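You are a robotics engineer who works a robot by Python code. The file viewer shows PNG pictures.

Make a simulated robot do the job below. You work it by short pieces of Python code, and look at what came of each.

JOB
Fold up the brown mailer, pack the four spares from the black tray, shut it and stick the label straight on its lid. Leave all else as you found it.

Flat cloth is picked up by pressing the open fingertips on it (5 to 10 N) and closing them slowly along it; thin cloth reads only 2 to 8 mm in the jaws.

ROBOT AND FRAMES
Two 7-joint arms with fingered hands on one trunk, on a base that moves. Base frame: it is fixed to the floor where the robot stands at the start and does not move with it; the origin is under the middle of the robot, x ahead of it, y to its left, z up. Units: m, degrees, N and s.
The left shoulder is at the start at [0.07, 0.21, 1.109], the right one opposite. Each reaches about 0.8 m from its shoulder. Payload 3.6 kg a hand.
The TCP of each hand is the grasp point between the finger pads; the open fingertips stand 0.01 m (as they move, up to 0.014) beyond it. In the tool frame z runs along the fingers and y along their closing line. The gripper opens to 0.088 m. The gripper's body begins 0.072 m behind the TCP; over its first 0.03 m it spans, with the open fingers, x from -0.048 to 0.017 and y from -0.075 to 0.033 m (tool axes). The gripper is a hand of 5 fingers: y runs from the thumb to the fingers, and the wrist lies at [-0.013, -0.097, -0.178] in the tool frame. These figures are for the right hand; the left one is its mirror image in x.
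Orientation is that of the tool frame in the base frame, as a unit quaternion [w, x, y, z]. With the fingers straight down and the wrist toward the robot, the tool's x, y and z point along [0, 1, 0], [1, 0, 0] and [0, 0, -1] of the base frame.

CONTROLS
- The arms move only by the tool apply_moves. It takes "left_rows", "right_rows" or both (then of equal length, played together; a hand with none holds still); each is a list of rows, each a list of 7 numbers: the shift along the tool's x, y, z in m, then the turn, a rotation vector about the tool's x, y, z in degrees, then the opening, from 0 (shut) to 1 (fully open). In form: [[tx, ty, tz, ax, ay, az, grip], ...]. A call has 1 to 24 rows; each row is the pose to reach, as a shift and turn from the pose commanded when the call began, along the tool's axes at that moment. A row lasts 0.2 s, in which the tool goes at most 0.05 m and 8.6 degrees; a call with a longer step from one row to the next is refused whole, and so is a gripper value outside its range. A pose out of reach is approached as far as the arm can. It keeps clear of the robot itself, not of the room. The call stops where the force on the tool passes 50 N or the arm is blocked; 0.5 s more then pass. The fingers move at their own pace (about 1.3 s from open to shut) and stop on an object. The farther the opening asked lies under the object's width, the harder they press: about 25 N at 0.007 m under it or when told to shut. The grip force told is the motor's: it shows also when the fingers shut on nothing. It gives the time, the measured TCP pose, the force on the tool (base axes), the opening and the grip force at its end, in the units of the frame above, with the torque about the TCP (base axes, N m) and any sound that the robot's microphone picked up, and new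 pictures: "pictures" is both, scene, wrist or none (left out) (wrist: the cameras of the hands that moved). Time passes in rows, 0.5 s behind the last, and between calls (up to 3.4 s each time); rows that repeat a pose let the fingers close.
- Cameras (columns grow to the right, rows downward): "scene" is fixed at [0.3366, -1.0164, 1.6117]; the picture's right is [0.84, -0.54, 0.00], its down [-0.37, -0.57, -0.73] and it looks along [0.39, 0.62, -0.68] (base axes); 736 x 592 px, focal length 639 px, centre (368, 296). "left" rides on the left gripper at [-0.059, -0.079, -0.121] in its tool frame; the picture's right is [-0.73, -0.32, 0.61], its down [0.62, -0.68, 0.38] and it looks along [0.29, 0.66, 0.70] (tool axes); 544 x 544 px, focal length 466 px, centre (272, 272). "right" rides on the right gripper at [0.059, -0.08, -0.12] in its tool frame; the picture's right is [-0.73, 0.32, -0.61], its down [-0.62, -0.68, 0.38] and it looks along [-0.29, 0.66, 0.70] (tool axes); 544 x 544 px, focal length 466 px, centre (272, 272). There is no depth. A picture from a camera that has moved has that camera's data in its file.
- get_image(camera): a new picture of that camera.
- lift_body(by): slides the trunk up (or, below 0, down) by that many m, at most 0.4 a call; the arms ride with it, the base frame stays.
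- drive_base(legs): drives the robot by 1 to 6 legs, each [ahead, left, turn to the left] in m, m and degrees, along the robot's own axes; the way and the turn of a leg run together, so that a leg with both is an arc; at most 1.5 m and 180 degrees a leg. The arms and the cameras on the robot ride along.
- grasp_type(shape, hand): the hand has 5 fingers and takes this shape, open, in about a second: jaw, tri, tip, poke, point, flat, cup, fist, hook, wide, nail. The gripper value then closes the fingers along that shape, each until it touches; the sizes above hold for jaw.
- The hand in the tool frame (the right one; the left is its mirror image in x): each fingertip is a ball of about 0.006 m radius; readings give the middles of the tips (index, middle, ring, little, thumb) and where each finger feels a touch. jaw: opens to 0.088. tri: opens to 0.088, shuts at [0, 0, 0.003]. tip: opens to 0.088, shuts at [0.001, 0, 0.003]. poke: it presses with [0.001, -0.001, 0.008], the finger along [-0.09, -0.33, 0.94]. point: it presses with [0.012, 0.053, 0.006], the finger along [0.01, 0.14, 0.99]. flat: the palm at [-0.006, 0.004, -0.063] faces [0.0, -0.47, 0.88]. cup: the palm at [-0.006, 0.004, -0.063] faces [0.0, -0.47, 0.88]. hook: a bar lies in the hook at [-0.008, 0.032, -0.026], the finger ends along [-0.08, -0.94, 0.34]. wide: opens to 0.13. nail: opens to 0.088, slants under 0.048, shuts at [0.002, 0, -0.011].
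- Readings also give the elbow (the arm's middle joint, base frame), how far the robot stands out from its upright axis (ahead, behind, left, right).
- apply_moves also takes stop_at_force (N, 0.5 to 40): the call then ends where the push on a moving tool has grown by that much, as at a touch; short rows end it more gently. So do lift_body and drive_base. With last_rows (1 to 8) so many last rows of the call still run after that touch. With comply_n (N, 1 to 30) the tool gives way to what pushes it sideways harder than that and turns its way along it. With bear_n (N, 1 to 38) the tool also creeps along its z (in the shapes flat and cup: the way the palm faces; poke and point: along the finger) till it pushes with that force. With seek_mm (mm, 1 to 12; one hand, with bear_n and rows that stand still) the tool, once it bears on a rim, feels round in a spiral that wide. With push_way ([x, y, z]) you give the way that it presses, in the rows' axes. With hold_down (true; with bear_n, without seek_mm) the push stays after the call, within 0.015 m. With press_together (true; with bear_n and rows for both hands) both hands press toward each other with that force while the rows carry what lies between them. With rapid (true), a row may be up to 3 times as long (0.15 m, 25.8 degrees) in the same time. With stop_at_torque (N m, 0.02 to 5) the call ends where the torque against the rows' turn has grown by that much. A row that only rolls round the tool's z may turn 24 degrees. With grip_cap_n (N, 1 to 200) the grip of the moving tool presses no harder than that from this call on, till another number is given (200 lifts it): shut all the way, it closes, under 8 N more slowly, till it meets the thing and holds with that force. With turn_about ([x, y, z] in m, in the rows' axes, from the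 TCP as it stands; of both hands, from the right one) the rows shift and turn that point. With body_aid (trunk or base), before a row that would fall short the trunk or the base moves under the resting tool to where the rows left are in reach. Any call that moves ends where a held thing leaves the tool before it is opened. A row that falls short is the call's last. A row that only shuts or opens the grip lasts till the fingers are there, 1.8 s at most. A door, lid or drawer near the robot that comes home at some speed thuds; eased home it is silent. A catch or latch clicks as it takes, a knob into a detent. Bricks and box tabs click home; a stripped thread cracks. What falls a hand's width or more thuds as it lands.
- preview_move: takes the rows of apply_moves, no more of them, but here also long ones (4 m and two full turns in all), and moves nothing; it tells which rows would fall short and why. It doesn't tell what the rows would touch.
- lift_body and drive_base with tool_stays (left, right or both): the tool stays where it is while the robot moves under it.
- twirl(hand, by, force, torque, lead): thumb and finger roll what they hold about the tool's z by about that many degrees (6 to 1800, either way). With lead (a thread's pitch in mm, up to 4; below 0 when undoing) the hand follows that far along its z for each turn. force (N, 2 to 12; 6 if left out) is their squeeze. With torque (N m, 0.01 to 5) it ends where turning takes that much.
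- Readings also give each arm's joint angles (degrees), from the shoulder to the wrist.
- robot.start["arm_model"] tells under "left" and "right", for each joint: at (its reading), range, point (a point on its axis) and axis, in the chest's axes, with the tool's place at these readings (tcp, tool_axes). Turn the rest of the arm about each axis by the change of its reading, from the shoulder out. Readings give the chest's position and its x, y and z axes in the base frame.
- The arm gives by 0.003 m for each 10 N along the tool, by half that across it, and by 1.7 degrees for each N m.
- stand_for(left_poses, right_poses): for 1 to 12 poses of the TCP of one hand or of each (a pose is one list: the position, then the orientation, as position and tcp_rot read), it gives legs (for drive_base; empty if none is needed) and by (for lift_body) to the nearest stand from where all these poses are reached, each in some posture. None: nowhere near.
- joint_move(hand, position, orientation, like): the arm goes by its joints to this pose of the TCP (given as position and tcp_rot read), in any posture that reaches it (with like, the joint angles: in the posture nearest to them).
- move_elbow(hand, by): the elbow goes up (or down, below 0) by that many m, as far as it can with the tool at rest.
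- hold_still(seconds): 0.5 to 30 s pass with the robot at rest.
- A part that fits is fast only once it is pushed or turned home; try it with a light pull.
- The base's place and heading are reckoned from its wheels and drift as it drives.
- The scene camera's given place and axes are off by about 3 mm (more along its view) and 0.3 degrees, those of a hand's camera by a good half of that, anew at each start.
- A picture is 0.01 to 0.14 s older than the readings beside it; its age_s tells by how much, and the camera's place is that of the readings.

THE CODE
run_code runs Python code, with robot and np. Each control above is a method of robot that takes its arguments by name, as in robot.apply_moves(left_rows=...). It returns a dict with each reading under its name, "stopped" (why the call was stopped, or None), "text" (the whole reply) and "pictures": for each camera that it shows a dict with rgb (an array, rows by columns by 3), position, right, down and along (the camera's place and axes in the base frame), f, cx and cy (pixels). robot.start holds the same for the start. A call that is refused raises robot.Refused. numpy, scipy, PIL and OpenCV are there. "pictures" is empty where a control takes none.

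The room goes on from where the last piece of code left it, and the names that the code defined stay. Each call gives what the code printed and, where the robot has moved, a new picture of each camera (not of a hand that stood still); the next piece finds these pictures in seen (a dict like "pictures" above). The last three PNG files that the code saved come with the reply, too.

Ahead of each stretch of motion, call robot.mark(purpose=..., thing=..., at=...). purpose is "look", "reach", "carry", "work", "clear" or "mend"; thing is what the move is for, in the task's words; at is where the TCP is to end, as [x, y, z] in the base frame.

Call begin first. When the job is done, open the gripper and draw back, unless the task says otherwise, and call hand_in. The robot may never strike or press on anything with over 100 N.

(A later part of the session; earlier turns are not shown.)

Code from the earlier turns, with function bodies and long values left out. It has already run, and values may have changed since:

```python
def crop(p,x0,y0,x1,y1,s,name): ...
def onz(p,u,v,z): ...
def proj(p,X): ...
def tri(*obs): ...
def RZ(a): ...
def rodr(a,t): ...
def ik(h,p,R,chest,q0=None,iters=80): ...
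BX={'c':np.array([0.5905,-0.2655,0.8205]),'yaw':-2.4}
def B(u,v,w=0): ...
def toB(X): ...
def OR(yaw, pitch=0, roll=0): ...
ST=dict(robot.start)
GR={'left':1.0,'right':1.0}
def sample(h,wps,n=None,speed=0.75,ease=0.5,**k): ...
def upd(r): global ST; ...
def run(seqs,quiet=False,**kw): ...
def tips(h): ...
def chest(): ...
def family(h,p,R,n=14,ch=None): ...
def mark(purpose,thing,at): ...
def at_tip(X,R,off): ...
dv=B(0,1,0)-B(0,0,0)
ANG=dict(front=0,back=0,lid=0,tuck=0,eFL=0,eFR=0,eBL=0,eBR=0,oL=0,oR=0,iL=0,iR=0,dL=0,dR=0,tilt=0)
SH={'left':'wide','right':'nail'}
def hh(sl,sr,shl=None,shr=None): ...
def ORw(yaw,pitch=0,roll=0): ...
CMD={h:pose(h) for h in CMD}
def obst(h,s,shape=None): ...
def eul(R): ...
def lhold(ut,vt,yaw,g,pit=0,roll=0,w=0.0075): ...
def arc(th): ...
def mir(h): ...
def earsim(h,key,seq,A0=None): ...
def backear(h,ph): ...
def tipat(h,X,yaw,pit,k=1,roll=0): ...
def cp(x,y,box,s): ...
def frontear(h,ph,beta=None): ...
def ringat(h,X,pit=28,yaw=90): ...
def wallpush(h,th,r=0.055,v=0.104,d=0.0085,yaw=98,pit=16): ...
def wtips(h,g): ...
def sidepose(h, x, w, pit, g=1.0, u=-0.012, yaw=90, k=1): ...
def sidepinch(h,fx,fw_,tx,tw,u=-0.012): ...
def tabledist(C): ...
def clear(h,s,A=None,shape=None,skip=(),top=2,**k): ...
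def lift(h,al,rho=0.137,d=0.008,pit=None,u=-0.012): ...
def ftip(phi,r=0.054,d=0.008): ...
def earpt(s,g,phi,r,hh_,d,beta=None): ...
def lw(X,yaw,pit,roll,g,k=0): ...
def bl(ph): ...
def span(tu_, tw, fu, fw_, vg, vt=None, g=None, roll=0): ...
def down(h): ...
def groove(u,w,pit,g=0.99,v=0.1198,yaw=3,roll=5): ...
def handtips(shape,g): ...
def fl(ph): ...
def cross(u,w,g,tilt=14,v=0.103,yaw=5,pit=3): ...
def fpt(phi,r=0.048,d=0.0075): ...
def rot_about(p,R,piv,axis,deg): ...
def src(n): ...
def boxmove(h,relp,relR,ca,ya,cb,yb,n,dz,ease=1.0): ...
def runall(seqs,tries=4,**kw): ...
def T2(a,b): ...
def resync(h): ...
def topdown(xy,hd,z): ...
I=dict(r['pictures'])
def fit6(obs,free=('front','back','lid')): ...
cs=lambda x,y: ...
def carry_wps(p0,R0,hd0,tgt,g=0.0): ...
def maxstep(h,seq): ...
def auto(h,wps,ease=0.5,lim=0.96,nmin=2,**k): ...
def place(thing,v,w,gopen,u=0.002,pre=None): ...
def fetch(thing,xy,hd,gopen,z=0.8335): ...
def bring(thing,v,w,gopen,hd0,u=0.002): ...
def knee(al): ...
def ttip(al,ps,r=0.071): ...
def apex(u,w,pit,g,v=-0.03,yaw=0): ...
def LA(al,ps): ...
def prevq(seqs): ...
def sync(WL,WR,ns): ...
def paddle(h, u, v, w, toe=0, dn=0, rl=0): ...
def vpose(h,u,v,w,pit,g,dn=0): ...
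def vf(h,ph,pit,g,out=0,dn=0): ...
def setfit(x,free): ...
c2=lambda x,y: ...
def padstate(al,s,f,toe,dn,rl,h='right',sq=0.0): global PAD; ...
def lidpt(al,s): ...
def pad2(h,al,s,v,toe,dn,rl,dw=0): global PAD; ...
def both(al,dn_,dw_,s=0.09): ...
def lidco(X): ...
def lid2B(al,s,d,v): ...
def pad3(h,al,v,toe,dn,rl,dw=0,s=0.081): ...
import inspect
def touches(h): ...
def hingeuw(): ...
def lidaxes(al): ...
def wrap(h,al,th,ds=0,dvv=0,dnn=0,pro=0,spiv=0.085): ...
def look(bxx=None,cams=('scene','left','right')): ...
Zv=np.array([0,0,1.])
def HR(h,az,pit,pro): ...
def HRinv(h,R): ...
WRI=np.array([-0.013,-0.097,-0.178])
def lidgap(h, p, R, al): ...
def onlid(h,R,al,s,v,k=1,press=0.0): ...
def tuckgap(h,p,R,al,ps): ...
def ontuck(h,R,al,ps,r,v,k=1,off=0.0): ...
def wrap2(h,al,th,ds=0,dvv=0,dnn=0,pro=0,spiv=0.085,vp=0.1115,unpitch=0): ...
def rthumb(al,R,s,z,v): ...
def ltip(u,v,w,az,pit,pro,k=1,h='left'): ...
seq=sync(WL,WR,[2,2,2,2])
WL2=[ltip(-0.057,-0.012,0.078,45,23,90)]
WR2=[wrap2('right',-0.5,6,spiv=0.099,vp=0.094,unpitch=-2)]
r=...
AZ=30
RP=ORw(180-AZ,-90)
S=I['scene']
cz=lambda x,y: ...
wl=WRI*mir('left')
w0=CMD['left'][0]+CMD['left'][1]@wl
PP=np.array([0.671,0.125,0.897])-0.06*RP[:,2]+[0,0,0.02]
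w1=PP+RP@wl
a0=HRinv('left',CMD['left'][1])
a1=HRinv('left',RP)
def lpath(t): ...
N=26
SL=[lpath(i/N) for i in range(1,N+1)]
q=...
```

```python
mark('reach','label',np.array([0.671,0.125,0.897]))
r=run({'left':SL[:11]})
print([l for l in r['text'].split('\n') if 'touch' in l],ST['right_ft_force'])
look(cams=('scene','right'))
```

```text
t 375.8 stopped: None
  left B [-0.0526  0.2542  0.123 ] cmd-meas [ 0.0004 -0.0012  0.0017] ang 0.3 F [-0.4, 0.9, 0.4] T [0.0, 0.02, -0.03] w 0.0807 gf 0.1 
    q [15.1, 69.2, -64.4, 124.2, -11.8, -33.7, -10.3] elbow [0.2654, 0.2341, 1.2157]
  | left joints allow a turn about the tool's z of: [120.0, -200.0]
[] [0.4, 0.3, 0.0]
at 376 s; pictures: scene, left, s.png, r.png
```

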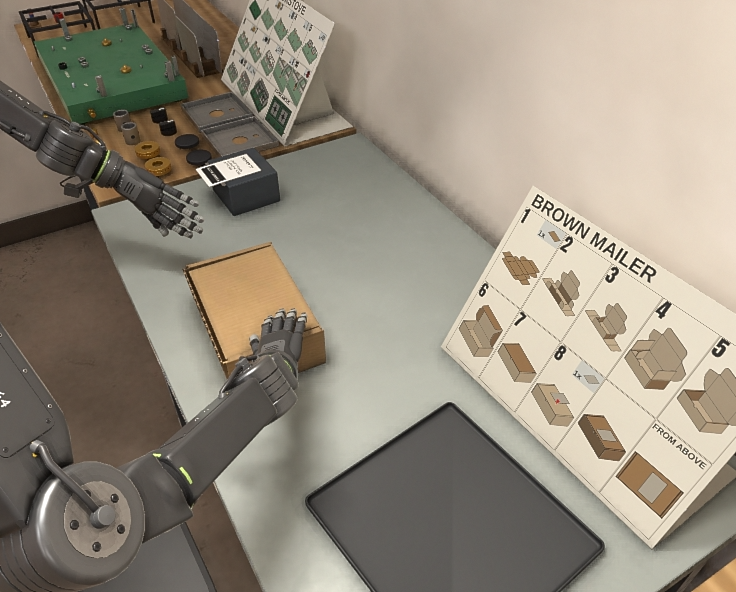

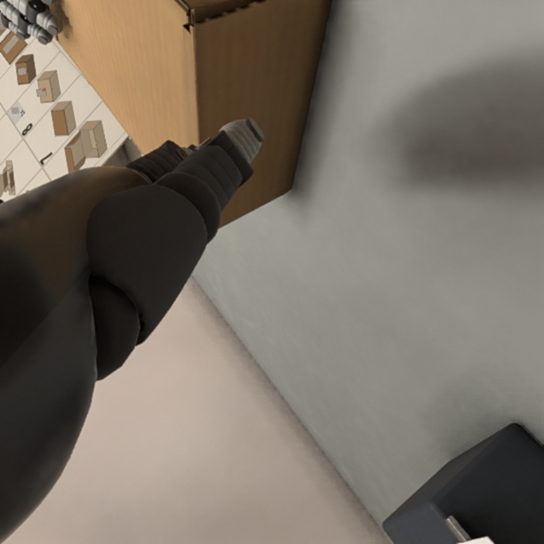

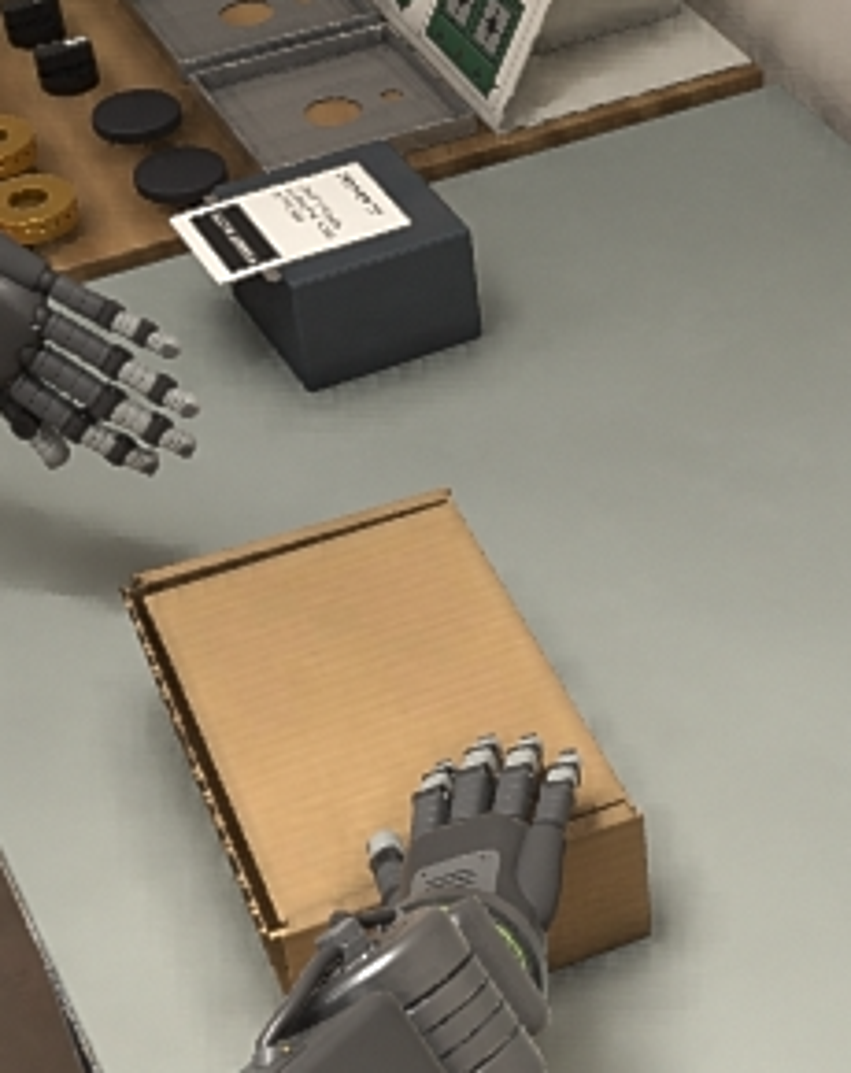

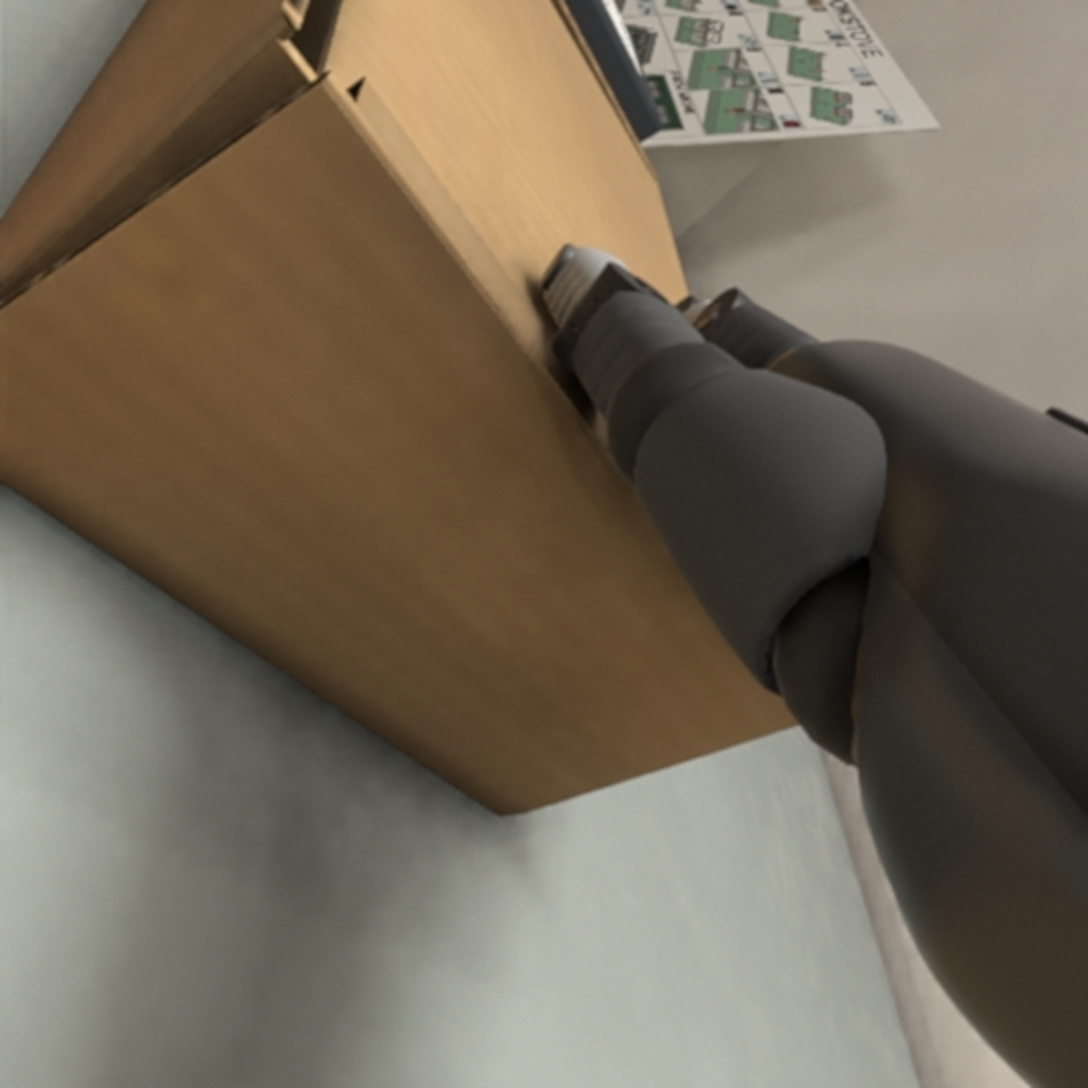

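```python
sW=ltip(0.040,-0.095,0.118,75,30,90,h='right')
SLb=[(p,R,float(np.interp(i,[0,6,14],[1,0.8,0.42]))) for i,(p,R,g) in enumerate(SL[11:])]
pR,RR=CMD['right']
SR=sample('right',[(pR+0.012*Zv,RR,1.0),sW],6)
seq={'left':SLb,'right':SR}
pv=prevq(seq);print(pv,[clear('right',s,top=1) for s in SR])
if 'every row' in pv:
    r=robot.grasp_type(shape='jaw',hand='left');upd(r);SH['left']='jaw';GR['left']=1.0
    r=runall(seq)
    look(cams=('scene','left'));crop(I['scene'],150,110,300,250,7,'s.png')
    print(ST['left_fingertips'])
```

```text
every row is in reach [[(12, 'lid', 'f0')], [(21, 'lid', 'f0')], [(30, 'lid', 'f0')], [(35, 'lid', 'f0')], [(35, 'lid', 'f1')], [(34, 'iR', 'f2')]]
t 380.8 stopped: None
  left B [-0.0155  0.4271  0.0957] cmd-meas [-0.0019 -0.0008  0.0008] ang 0.6 F [-0.2, -0.3, 1.2] T [-0.03, -0.06, 0.02] w 0.0367 gf 0.1 
    q [28.2, 74.0, -79.6, 81.9, -152.4, -19.0, 37.9] elbow [0.2794, 0.2443, 1.2421]
  right B [ 0.0102 -0.1768  0.0911] cmd-meas [-0.001   0.0004 -0.0013] ang 0.4 F [-0.8, 0.0, -0.5] T [0.01, 0.01, -0.03] w 0.0807 gf 0.0 
    q [17.7, 54.4, -44.7, 100.3, -94.0, 43.9, 128.2] elbow [0.2965, -0.6991, 1.1594]
  | left joints allow a turn about the tool's z of: [0.0, -60.0]
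  | right joints allow a turn about the tool's z of: [60.0, -270.0]
[[-0.0052, 0.0257, 0.0042], [0.009, 0.0239, 0.0031], [0.0226, 0.0251, -0.0006], [0.0365, 0.0276, -0.01], [0.0011, -0.0245, 0.0029]]
at 381 s; pictures: scene, right, left, l.png, s.png
```

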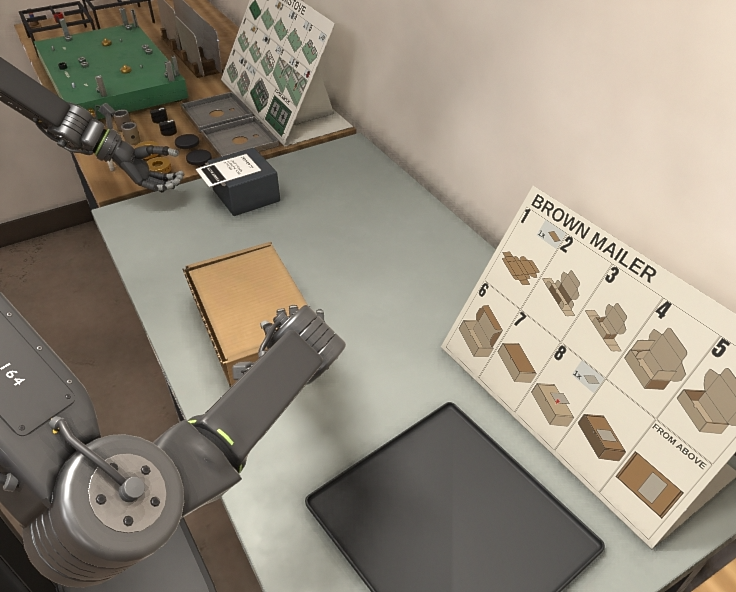

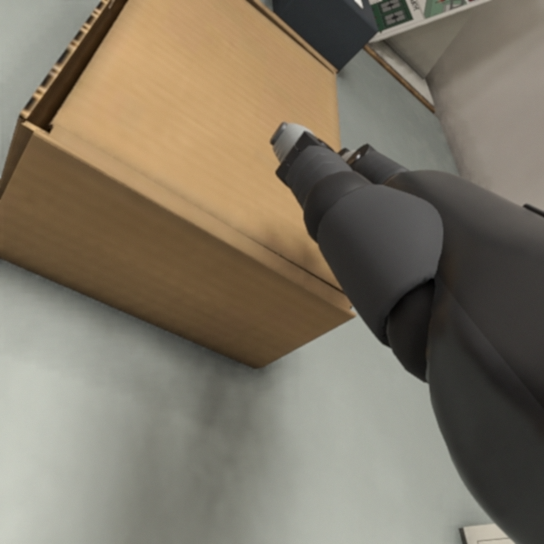

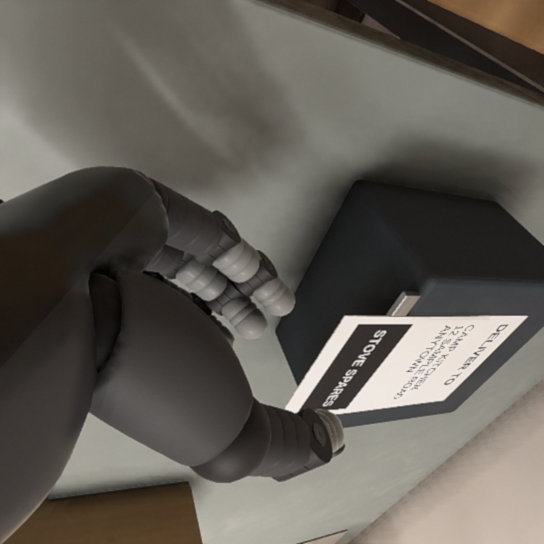

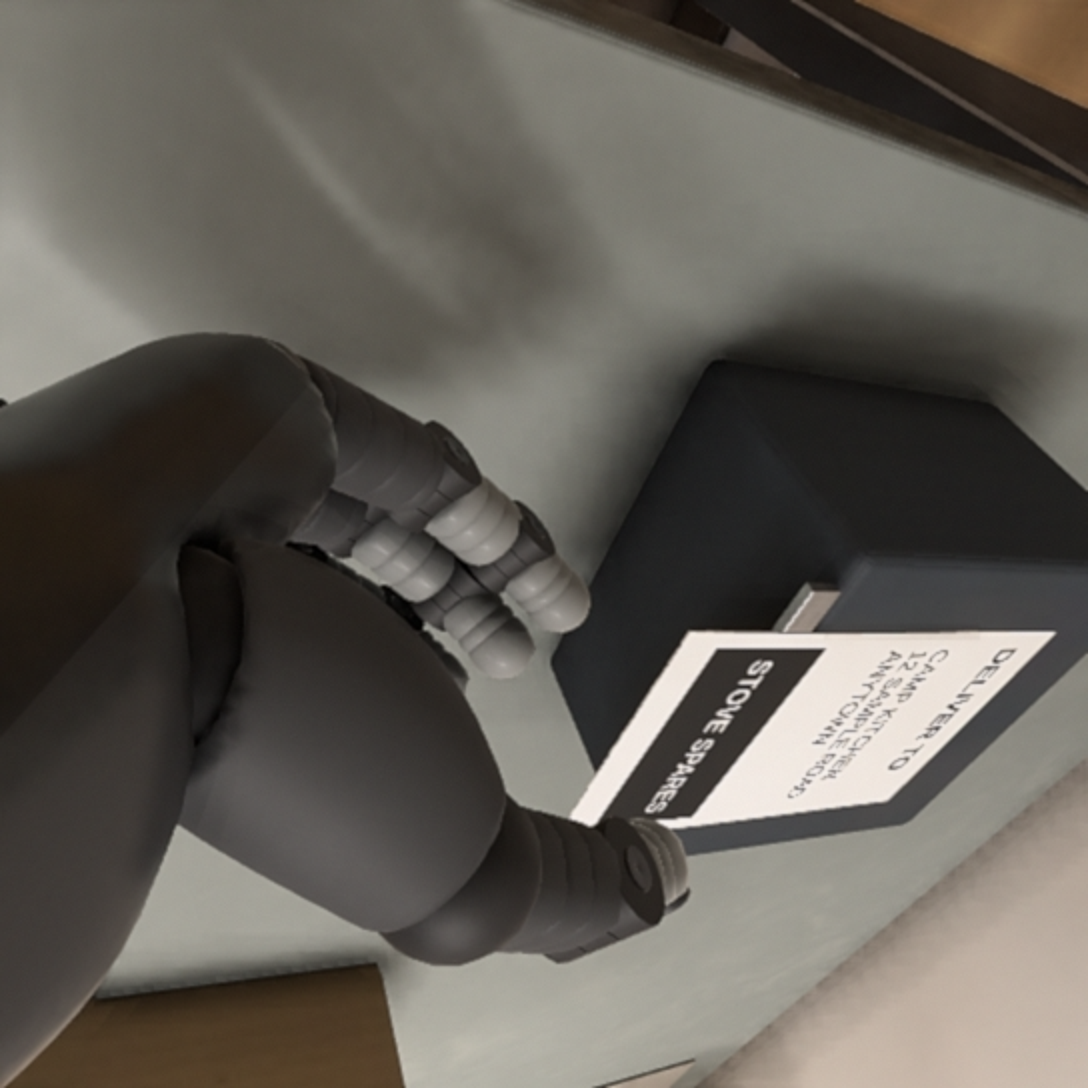

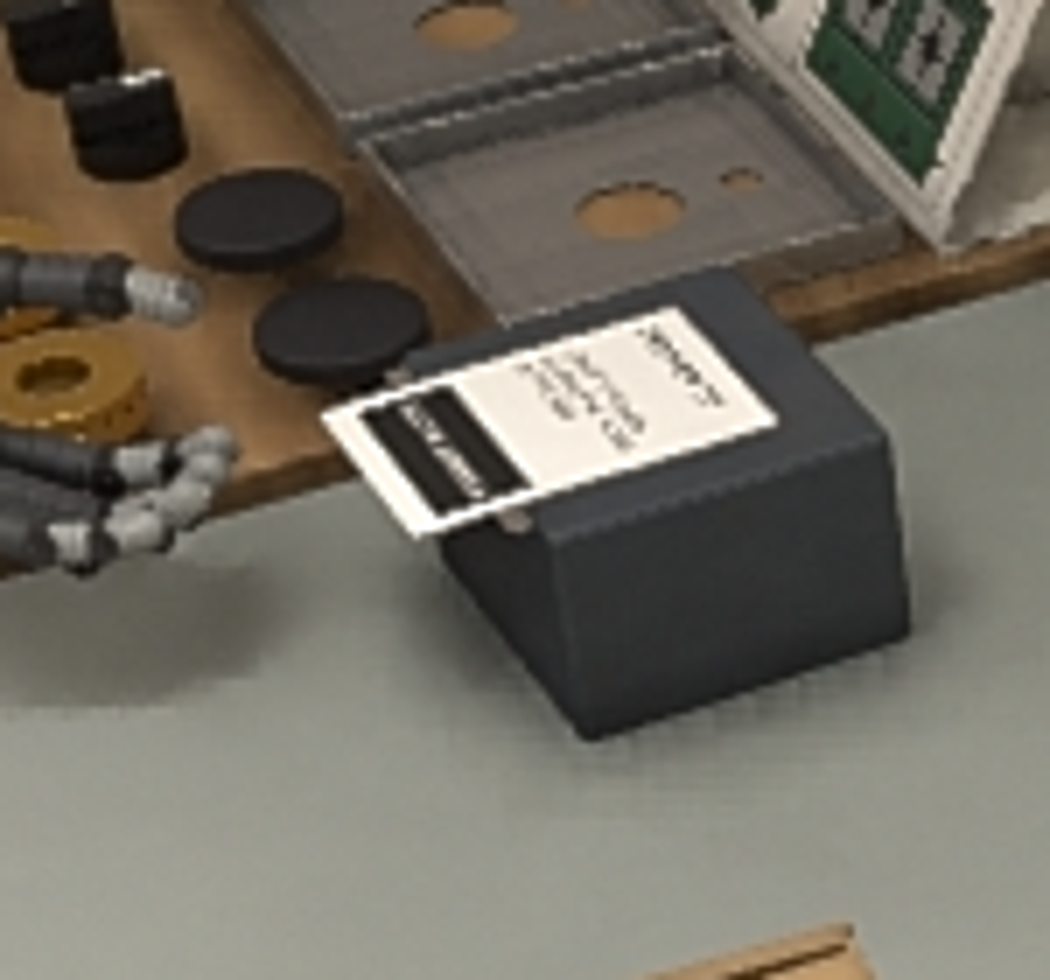

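```python
S,L=I['scene'],I['left']
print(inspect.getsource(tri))
cz=lambda x,y:(150+x/7,110+y/7)
Cn={}
for nme,a,b in (('nearL',cz(319,414),(344.5,315.5)),('nearR',cz(414,538),(284,410)),('farL',cz(673,305),(528,316)),('farR',cz(779,423),(444,401)),('barL',cz(392,374),(403,292))):
    try: X=tri([(S,*a),(L,*b)])
    except Exception as e: X=tri(S,a,L,b)
    X=X[0] if isinstance(X,tuple) else X
    Cn[nme]=X;print(nme,X,onz(L,*b,0.896),proj(S,X)-a,proj(L,X)-b)
```

```text
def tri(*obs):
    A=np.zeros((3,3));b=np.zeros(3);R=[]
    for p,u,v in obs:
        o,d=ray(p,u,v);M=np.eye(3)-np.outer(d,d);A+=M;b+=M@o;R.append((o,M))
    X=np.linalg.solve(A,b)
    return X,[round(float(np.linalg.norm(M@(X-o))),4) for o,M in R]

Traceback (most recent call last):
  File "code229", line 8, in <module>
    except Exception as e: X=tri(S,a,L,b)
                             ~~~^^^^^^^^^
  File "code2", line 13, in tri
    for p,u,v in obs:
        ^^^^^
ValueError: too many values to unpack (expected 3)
at 381 s; pictures: none, as the robot has not moved
```

```python
for nme,a,b in (('nearL',cz(319,414),(344.5,315.5)),('nearR',cz(414,538),(284,410)),('farL',cz(673,305),(528,316)),('farR',cz(779,423),(444,401)),('barL',cz(392,374),(403,292))):
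    X,e=tri((S,*a),(L,*b));Cn[nme]=X;print(nme,X,e,onz(L,*b,0.896),onz(L,*b,0.894))
print(onz(L,360,180,0.819),onz(L,496,201,0.819),onz(L,428,279,0.895))
for k in (('nearL','farL'),('nearR','farR'),('nearL','nearR'),('farL','farR')):
    d=Cn[k[1]]-Cn[k[0]];print(k,np.linalg.norm(d),np.degrees(np.arctan2(d[1],d[0])))
```

```text
nearL [0.6562 0.1526 0.8946] [0.001, 0.001] [0.6533 0.1548 0.896 ] [0.6555 0.1525 0.894 ]
nearR [0.6568 0.0801 0.8921] [0.0002, 0.0002] [0.6527 0.0872 0.896 ] [0.6549 0.0835 0.894 ]
farL [0.7708 0.1503 0.8963] [0.0009, 0.0009] [0.7694 0.1506 0.896 ] [0.7739 0.1482 0.894 ]
farR [0.7697 0.0728 0.8961] [0.0002, 0.0002] [0.7694 0.0729 0.896 ] [0.774  0.0689 0.894 ]
barL [0.6828 0.1634 0.8927] [0.0023, 0.0023] [0.6746 0.1679 0.896 ] [0.6773 0.1659 0.894 ]
[0.6937 0.1716 0.819 ] [0.7995 0.17   0.819 ] [0.6841 0.1743 0.895 ]
('nearL', 'farL') 0.11467361134330384 -1.1484136027164304
('nearR', 'farR') 0.11320631899391005 -3.695488496379739
('nearL', 'nearR') 0.07260747102515293 -89.52980675227553
('farL', 'farR') 0.07756240592536537 -90.84468510050253
at 381 s; pictures: none, as the robot has not moved
```

```python
LY=-0.6   # label heading
THL=np.array([0,-0.0005,0.003])   # pinch point in tool
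def pickpose(az): R=ORw(180-az+LY,-90);return at_tip([0.6675,0.121,0.8945],R,THL),R
# label frame: centre, x along length
LC=np.array([0.7133,0.1125,0.8955]);LR=RZ(LY)
def label_in_tool(p,R): return R.T@(LC-p),R.T@LR
def hand_for(lt,c,Rl): R=Rl@lt[1].T;return c-R@lt[0],R
def placed(lt,beta,hgt,u=0.0,v=-0.022,w=0.0775):
    Rl=rodr(dv,np.radians(beta))@RZ(BX['yaw']);far=B(u+0.057,v,w+hgt);return hand_for(lt,far-Rl[:,0]*0.057,Rl)
for az in (20,25,30,36):
    p,R=pickpose(az);lt=label_in_tool(p,R)
    far=LC+LR[:,0]*0.057
    p1,R1=rot_about(p,R,far,LR[:,1],18);p2=p1+[-0.02,-0.01,0.035]
    p3,R3=placed(lt,21,0.035);p4,R4=placed(lt,21,0.0)
    sq=[(p,R,0.42),(p1,R1,0),(p2,R1,0)]+sample('left',[(p3,R3,0)],10,start=(p2,R1),g0=0)+[(p4,R4,0)]
    print(az,prevq({'left':sq}));print('   ',clear('left',(p4,R4,0.1),top=2),hh((p4,R4,0.1),sW),obst('left',(p,R,0.0)))
```

```text
20 left hand would fall short: row 14 (row 14: joint 5 at its end (1 is at the shoulder); short by 0.009 m and 0.0 degrees; another posture of the arm reaches the last pose; with body_aid the robot looks for a place from which the rows are in reach)
    [(7, 'lid', 'f0'), (7, 'tuck', 'f0')] (85, 'f2', 'f0') (-4, 'label', 'th')
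25 left hand would fall short: row 3, 4, 14 (row 3: joint 3, 5 at its end (1 is at the shoulder); short by 0.022 m and 0.0 degrees; another posture of the arm reaches the last pose; with body_aid the robot looks for a place from which the rows are in reach)
    [(7, 'lid', 'f0'), (7, 'tuck', 'f0')] (87, 'f2', 'f0') (-4, 'label', 'th')
30 left hand would fall short: row 3, 4, 5 (row 3: joint 3, 5 at its end (1 is at the shoulder); short by 0.028 m and 0.0 degrees; another posture of the arm reaches the last pose; with body_aid the robot looks for a place from which the rows are in reach)
    [(6, 'lid', 'f0'), (6, 'tuck', 'f0')] (89, 'f2', 'f0') (-4, 'label', 'th')
36 left hand would fall short: row 3, 4, 5, 6 (row 3: joint 3, 5 at its end (1 is at the shoulder); short by 0.033 m and 0.0 degrees; another posture of the arm reaches the last pose; with body_aid the robot looks for a place from which the rows are in reach)
    [(5, 'lid', 'f0'), (5, 'tuck', 'f0')] (89, 'th', 'f0') (-4, 'label', 'th')
at 381 s; pictures: scene
```

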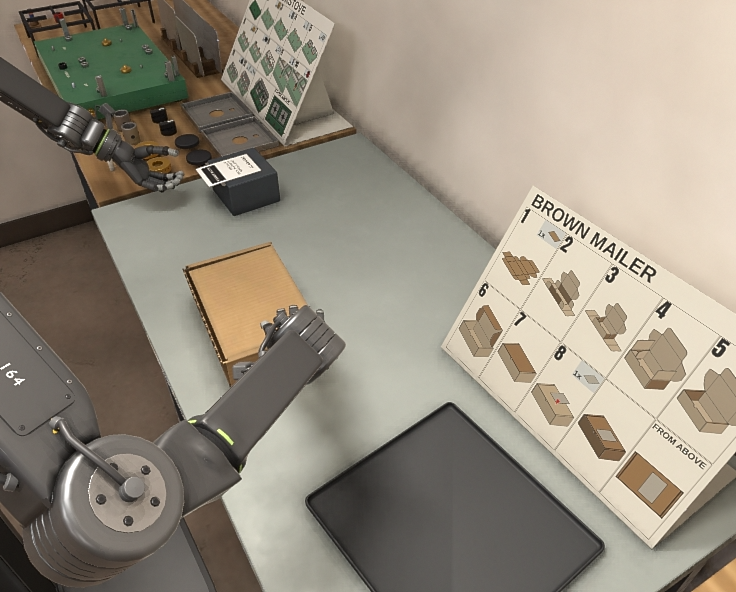

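```python
def carry(az,b1,hmid,bmid,beta=20,n=10):
    p,R=pickpose(az);lt=label_in_tool(p,R);far=LC+LR[:,0]*0.057
    p1,R1=rot_about(p,R,far,LR[:,1],b1);p1=p1+[0,0,max(0,0.02-0.1*np.radians(b1))];p2=p1+[-0.025,-0.01,0.02]
    p3,R3=placed(lt,beta,0.035);p4,R4=placed(lt,beta,0.0)
    Rm=rodr(np.array([0,1.,0]),np.radians(bmid))@RZ(-3)@R;pm=(p2+p3)/2+[0,0,hmid]
    return [(p,R,0.42),(p1,R1,0),(p2,R1,0)]+sample('left',[(pm,Rm,0),(p3,R3,0)],n,start=(p2,R1),g0=0)+[(p4,R4,0)]
for az in (22,26,30):
    for b1,bmid in ((0,0),(0,10),(8,8),(8,18),(14,14)):
        print(az,b1,bmid,prevq({'left':carry(az,b1,0.0,bmid)})[:150])
```

```text
22 0 0 every row is in reach
22 0 10 every row is in reach
22 8 8 every row is in reach
22 8 18 every row is in reach
22 14 14 left hand would fall short: row 10, 11, 12, 13, 14 (row 10: joint 5 at its end (1 is at the shoulder); short by 0.008 m and 0.0 degrees; another postu
26 0 0 every row is in reach
26 0 10 every row is in reach
26 8 8 every row is in reach
26 8 18 every row is in reach
26 14 14 left hand would fall short: row 12, 13, 14 (row 12: joint 5 at its end (1 is at the shoulder); short by 0.026 m and 1.0 degrees; another posture of th
30 0 0 every row is in reach
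30 0 10 every row is in reach
30 8 8 left hand would fall short: row 14 (row 14: joint 5 at its end (1 is at the shoulder); short by 0.01 m and 0.0 degrees; another posture of the arm rea
30 8 18 left hand would fall short: row 14 (row 14: joint 5 at its end (1 is at the shoulder); short by 0.01 m and 0.0 degrees; another posture of the arm rea
30 14 14 left hand would fall short: row 14 (row 14: joint 5 at its end (1 is at the shoulder); short by 0.009 m and 0.0 degrees; another posture of the arm re
at 381 s; pictures: scene
```

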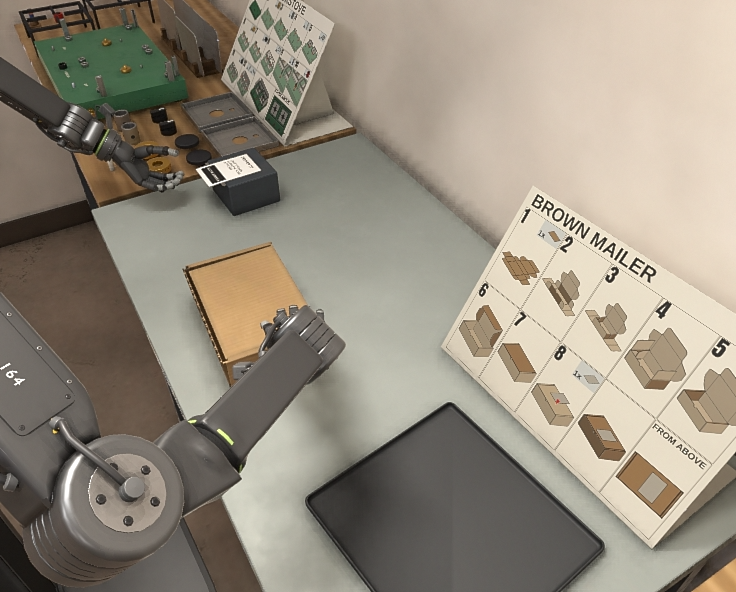

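```python
AZ=25
pk,Rk=pickpose(AZ)
p0,R0=CMD['left']
W=[(pk-0.040*Rk[:,2]+[0,0,0.003],ORw(180-27,-90),0.40),(pk,Rk,0.30)]
sq=sample('left',W,6)
for s in sq: print(s[0].round(3),obst('left',s),clear('left',s,top=1))
pv=prevq({'left':sq+carry(AZ,5,0,10)[1:]});print(pv)
if 'every row' in pv:
    mark('reach','label',pk)
    r=run({'left':sq})
    look(cams=('scene','left'));crop(I['scene'],150,110,300,250,7,'s.png')
    print(tips('left'))
```

```text
[0.621 0.15  0.909] (23, 'label', 'f0') [(46, 'table', 'f0')]
[0.625 0.143 0.9  ] (23, 'label', 'f0') [(37, 'table', 'f0')]
[0.633 0.136 0.896] (20, 'label', 'f0') [(34, 'table', 'f0')]
[0.643 0.13  0.895] (14, 'label', 'th') [(33, 'table', 'f0')]
[0.655 0.125 0.894] (10, 'label', 'th') [(32, 'table', 'f0')]
[0.665 0.122 0.894] (9, 'label', 'th') [(33, 'table', 'f0')]
every row is in reach
t 382.5 stopped: None
  left B [0.0337 0.3996 0.0746] cmd-meas [-0.0017 -0.0003 -0.0011] ang 0.4 F [-0.3, -0.1, -0.4] T [-0.03, 0.0, 0.03] w 0.0266 gf 0.0 
    q [31.1, 64.6, -78.9, 77.3, -142.4, -11.5, 29.2] elbow [0.3047, 0.2217, 1.2104]
  | left joints allow a turn about the tool's z of: [0.0, -60.0]
[[0.6716 0.1254 0.8755]
 [0.6651 0.113  0.8769]
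 [0.6557 0.1027 0.8751]
 [0.6421 0.0941 0.8737]
 [0.6677 0.1218 0.9138]]
at 383 s; pictures: scene, left, l.png, s.png
```

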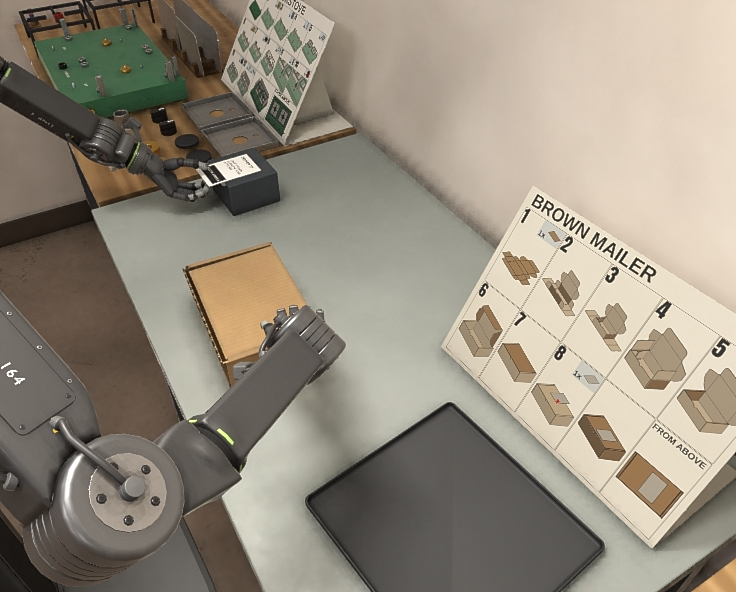

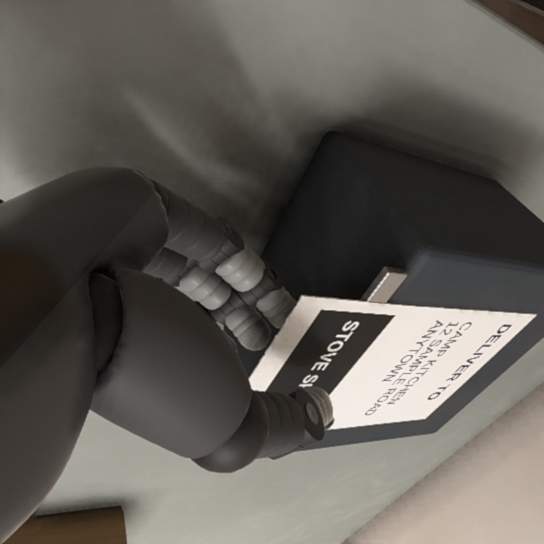

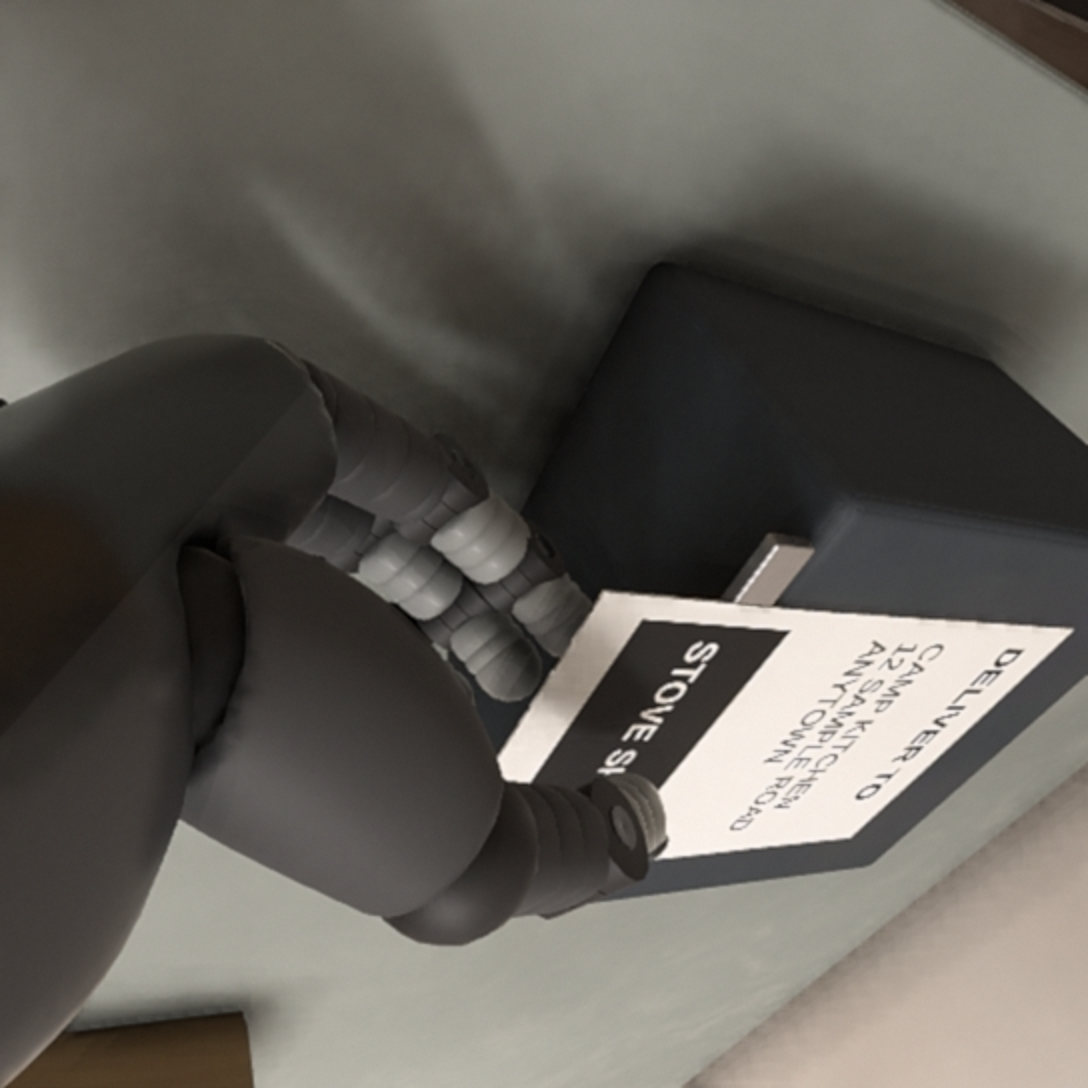

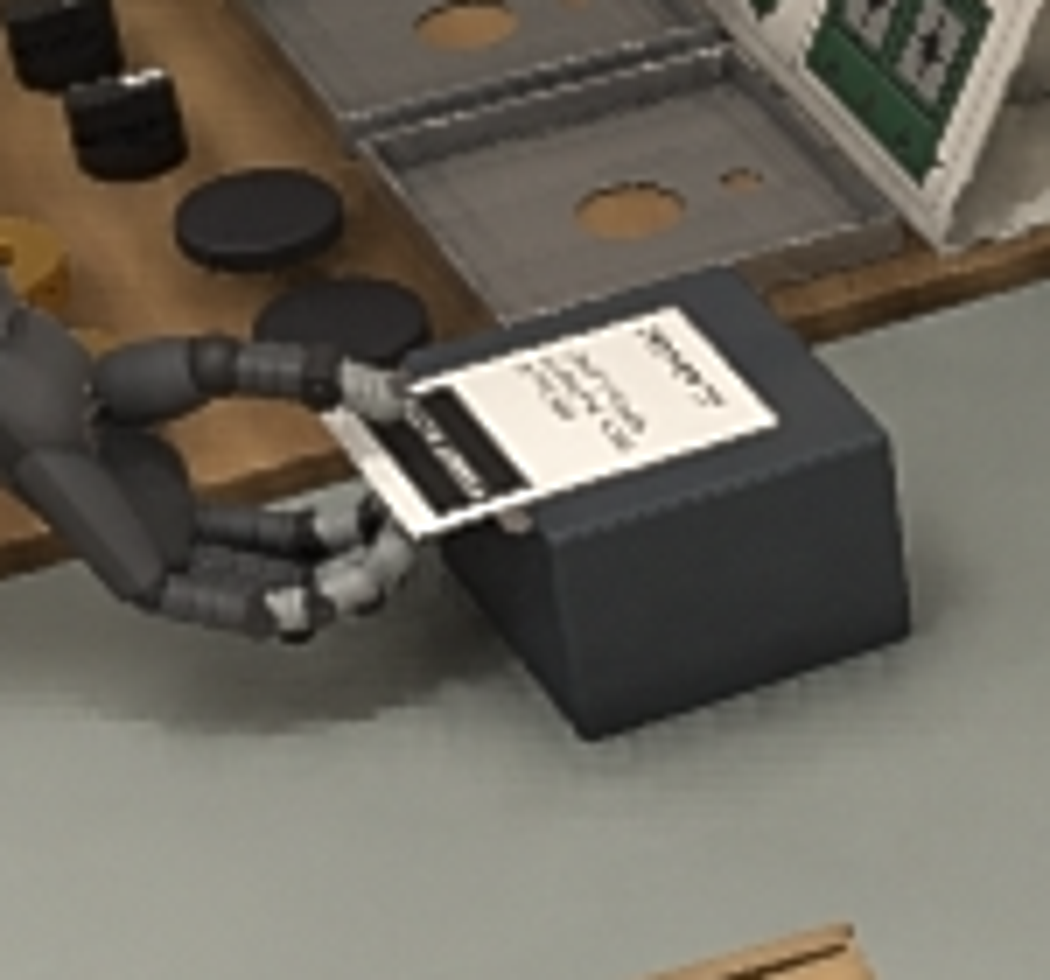

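```python
L2=I['left']
for nme,a,b in (('nearL',(344.5,315.5),(301.5,295.5)),('farL',(528,316),(537,314.5)),('farR',(444,401),(425,419)),('barL',(403,292),(385,267)),('barL back',(419,294),(407,273))):
    print(nme,tri((L,*a),(L2,*b)),onz(L2,*b,0.895))
mark('reach','label',pk)
r=run({'left':[(pk,Rk,0.0)]*2},grip_cap_n=12)
look(cams=('scene','left'));crop(I['scene'],150,110,300,250,7,'s.png')
print(tips('left'),touches('left'))
```

```text
nearL (array([0.6588, 0.1486, 0.8908]), [0.0003, 0.0003]) [0.6547 0.1525 0.895 ]
farL (array([0.7681, 0.1512, 0.8968]), [0.0002, 0.0002]) [0.7731 0.1491 0.895 ]
farR (array([0.771 , 0.0715, 0.8954]), [0.0001, 0.0001]) [0.7722 0.0703 0.895 ]
barL (array([0.6826, 0.1619, 0.8901]), [0.0001, 0.0001]) [0.6768 0.1658 0.895 ]
barL back (array([0.6931, 0.1603, 0.8899]), [0.0003, 0.0003]) [0.6867 0.1644 0.895 ]
t 385.1 stopped: None
  left B [0.0338 0.3995 0.0746] cmd-meas [-0.0018 -0.0002 -0.0011] ang 0.3 F [0.7, -2.4, 1.0] T [0.05, -0.05, -0.02] w 0.0 gf 12.4 
    q [31.0, 64.6, -78.8, 77.2, -142.4, -11.5, 29.1] elbow [0.3034, 0.2199, 1.2119]
  | left_mean force: [0.12, -0.19, 0.41]
  | left_touch: [[-0.0048, -0.002, 0.0016], [0.0091, -0.0014, 0.0026], [0.0232, -0.0028, 0.0013], -, [-0.0001, -0.0015, 0.0016]]
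  | right_mean force: [-0.05, -0.03, -0.01]
  | left joints allow a turn about the tool's z of: [0.0, -60.0]
[[0.6706 0.1246 0.8924]
 [0.6649 0.1135 0.8932]
 [0.6575 0.101  0.8931]
 [0.6415 0.0943 0.8953]
 [0.669  0.1215 0.9017]] [array([0.6701, 0.1261, 0.8971]), array([0.665 , 0.1132, 0.8965]), array([0.6577, 0.1011, 0.8979]), array([0.6681, 0.1219, 0.8966])]
at 385 s; pictures: scene, left, l.png, s.png
```

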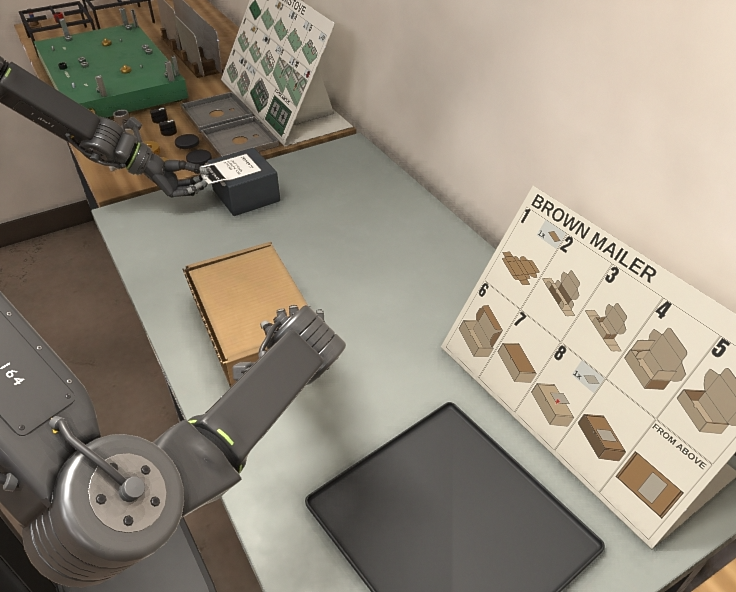

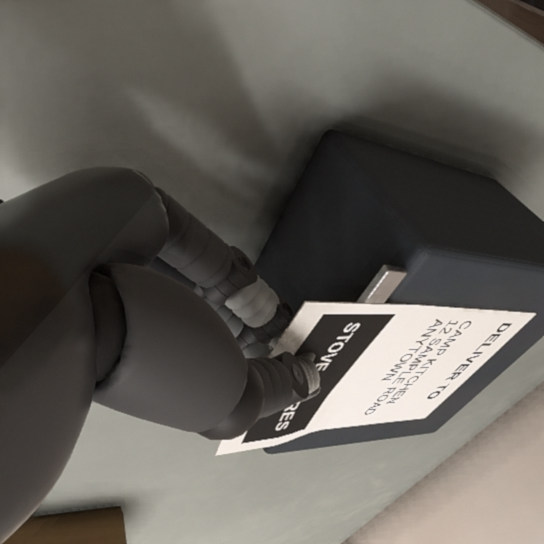

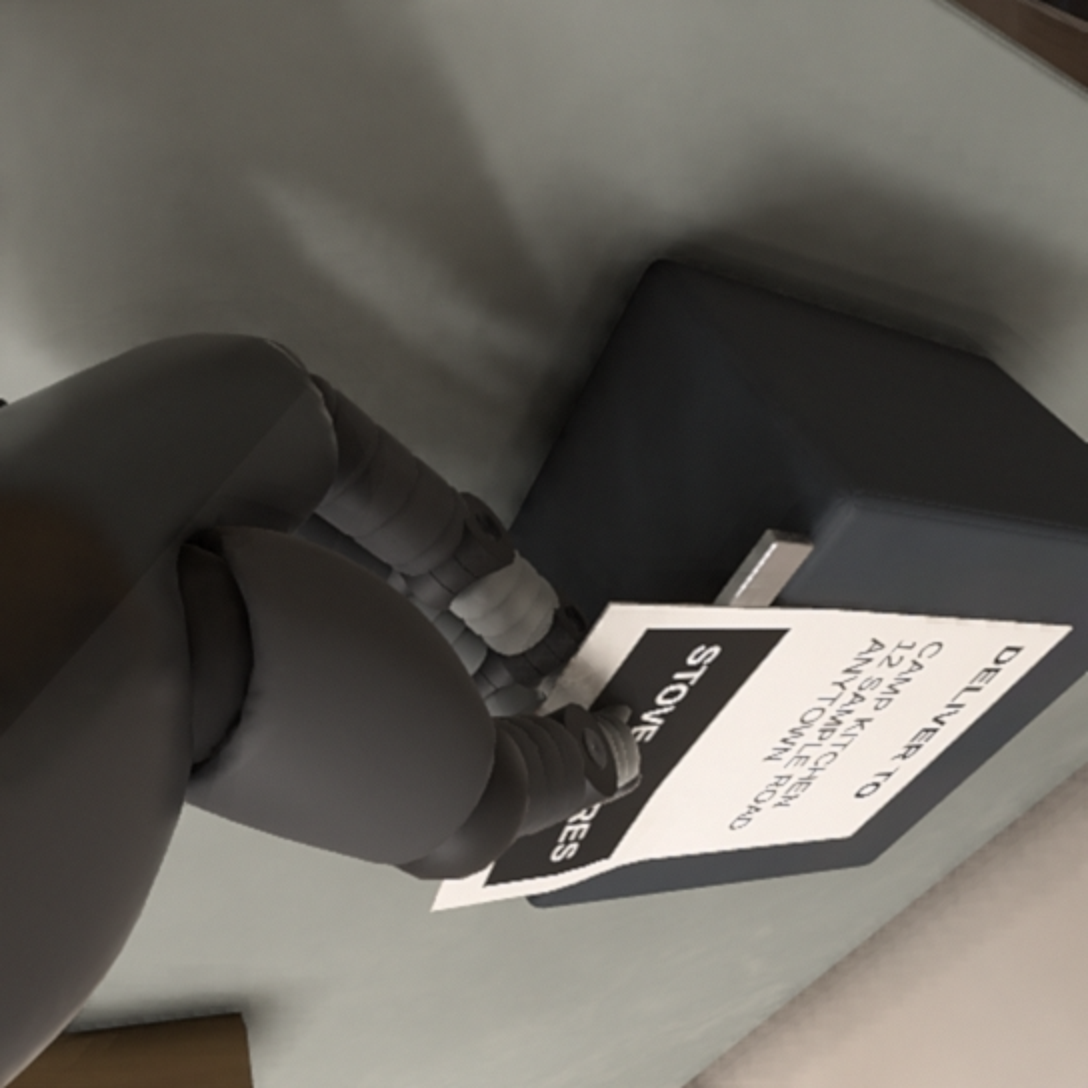

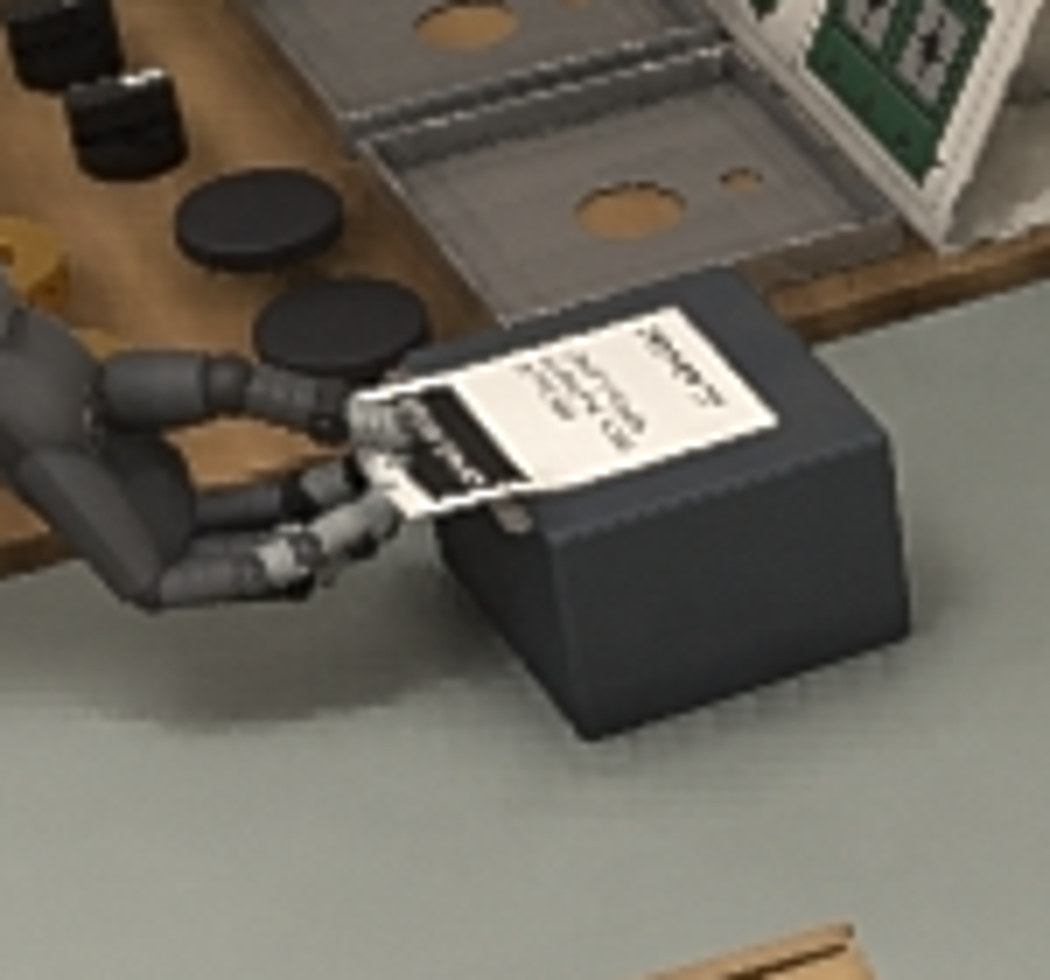

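```python
W=[(pk+[0.001,0,0.012],Rk,0),(pk+[0.008,0,0.040],Rk,0),(pk+[0.004,-0.002,0.062],Rk,0),(pk+[-0.010,-0.008,0.078],Rk,0)]
sq=sample('left',W,10,ease=0.2)
pv=prevq({'left':sq});print(pv)
mark('work','label',W[-1][0])
r=run({'left':sq},stop_at_force=6)
look(cams=('scene','left'));crop(I['scene'],150,90,300,250,6,'s.png')
print(tips('left'),touches('left'))
```

```text
every row is in reach
t 389.0 stopped: None
  left B [0.0231 0.3919 0.151 ] cmd-meas [-0.0003 -0.0019  0.0005] ang 0.3 F [0.3, -0.3, 0.3] T [-0.01, 0.02, 0.01] w 0.0 gf 12.2 
    q [29.5, 76.5, -71.8, 96.1, -139.1, -2.3, 28.1] elbow [0.2783, 0.2475, 1.2593]
  | left_touch: [[-0.0062, 0.0002, 0.0034], [0.0074, -0.0024, 0.0025], [0.0214, -0.0064, -0.0008], -, [0.0006, -0.0012, 0.0014]]
  | left joints allow a turn about the tool's z of: [0.0, 0.0]
[[0.6595 0.1196 0.9674]
 [0.6535 0.1072 0.9696]
 [0.6451 0.0957 0.9734]
 [0.6301 0.0879 0.9718]
 [0.6576 0.1155 0.976 ]] [array([0.6608, 0.1203, 0.9713]), array([0.6541, 0.1085, 0.9739]), array([0.6451, 0.0973, 0.978 ]), array([0.6561, 0.1151, 0.9727])]
at 389 s; pictures: scene, left, l.png, s.png
```

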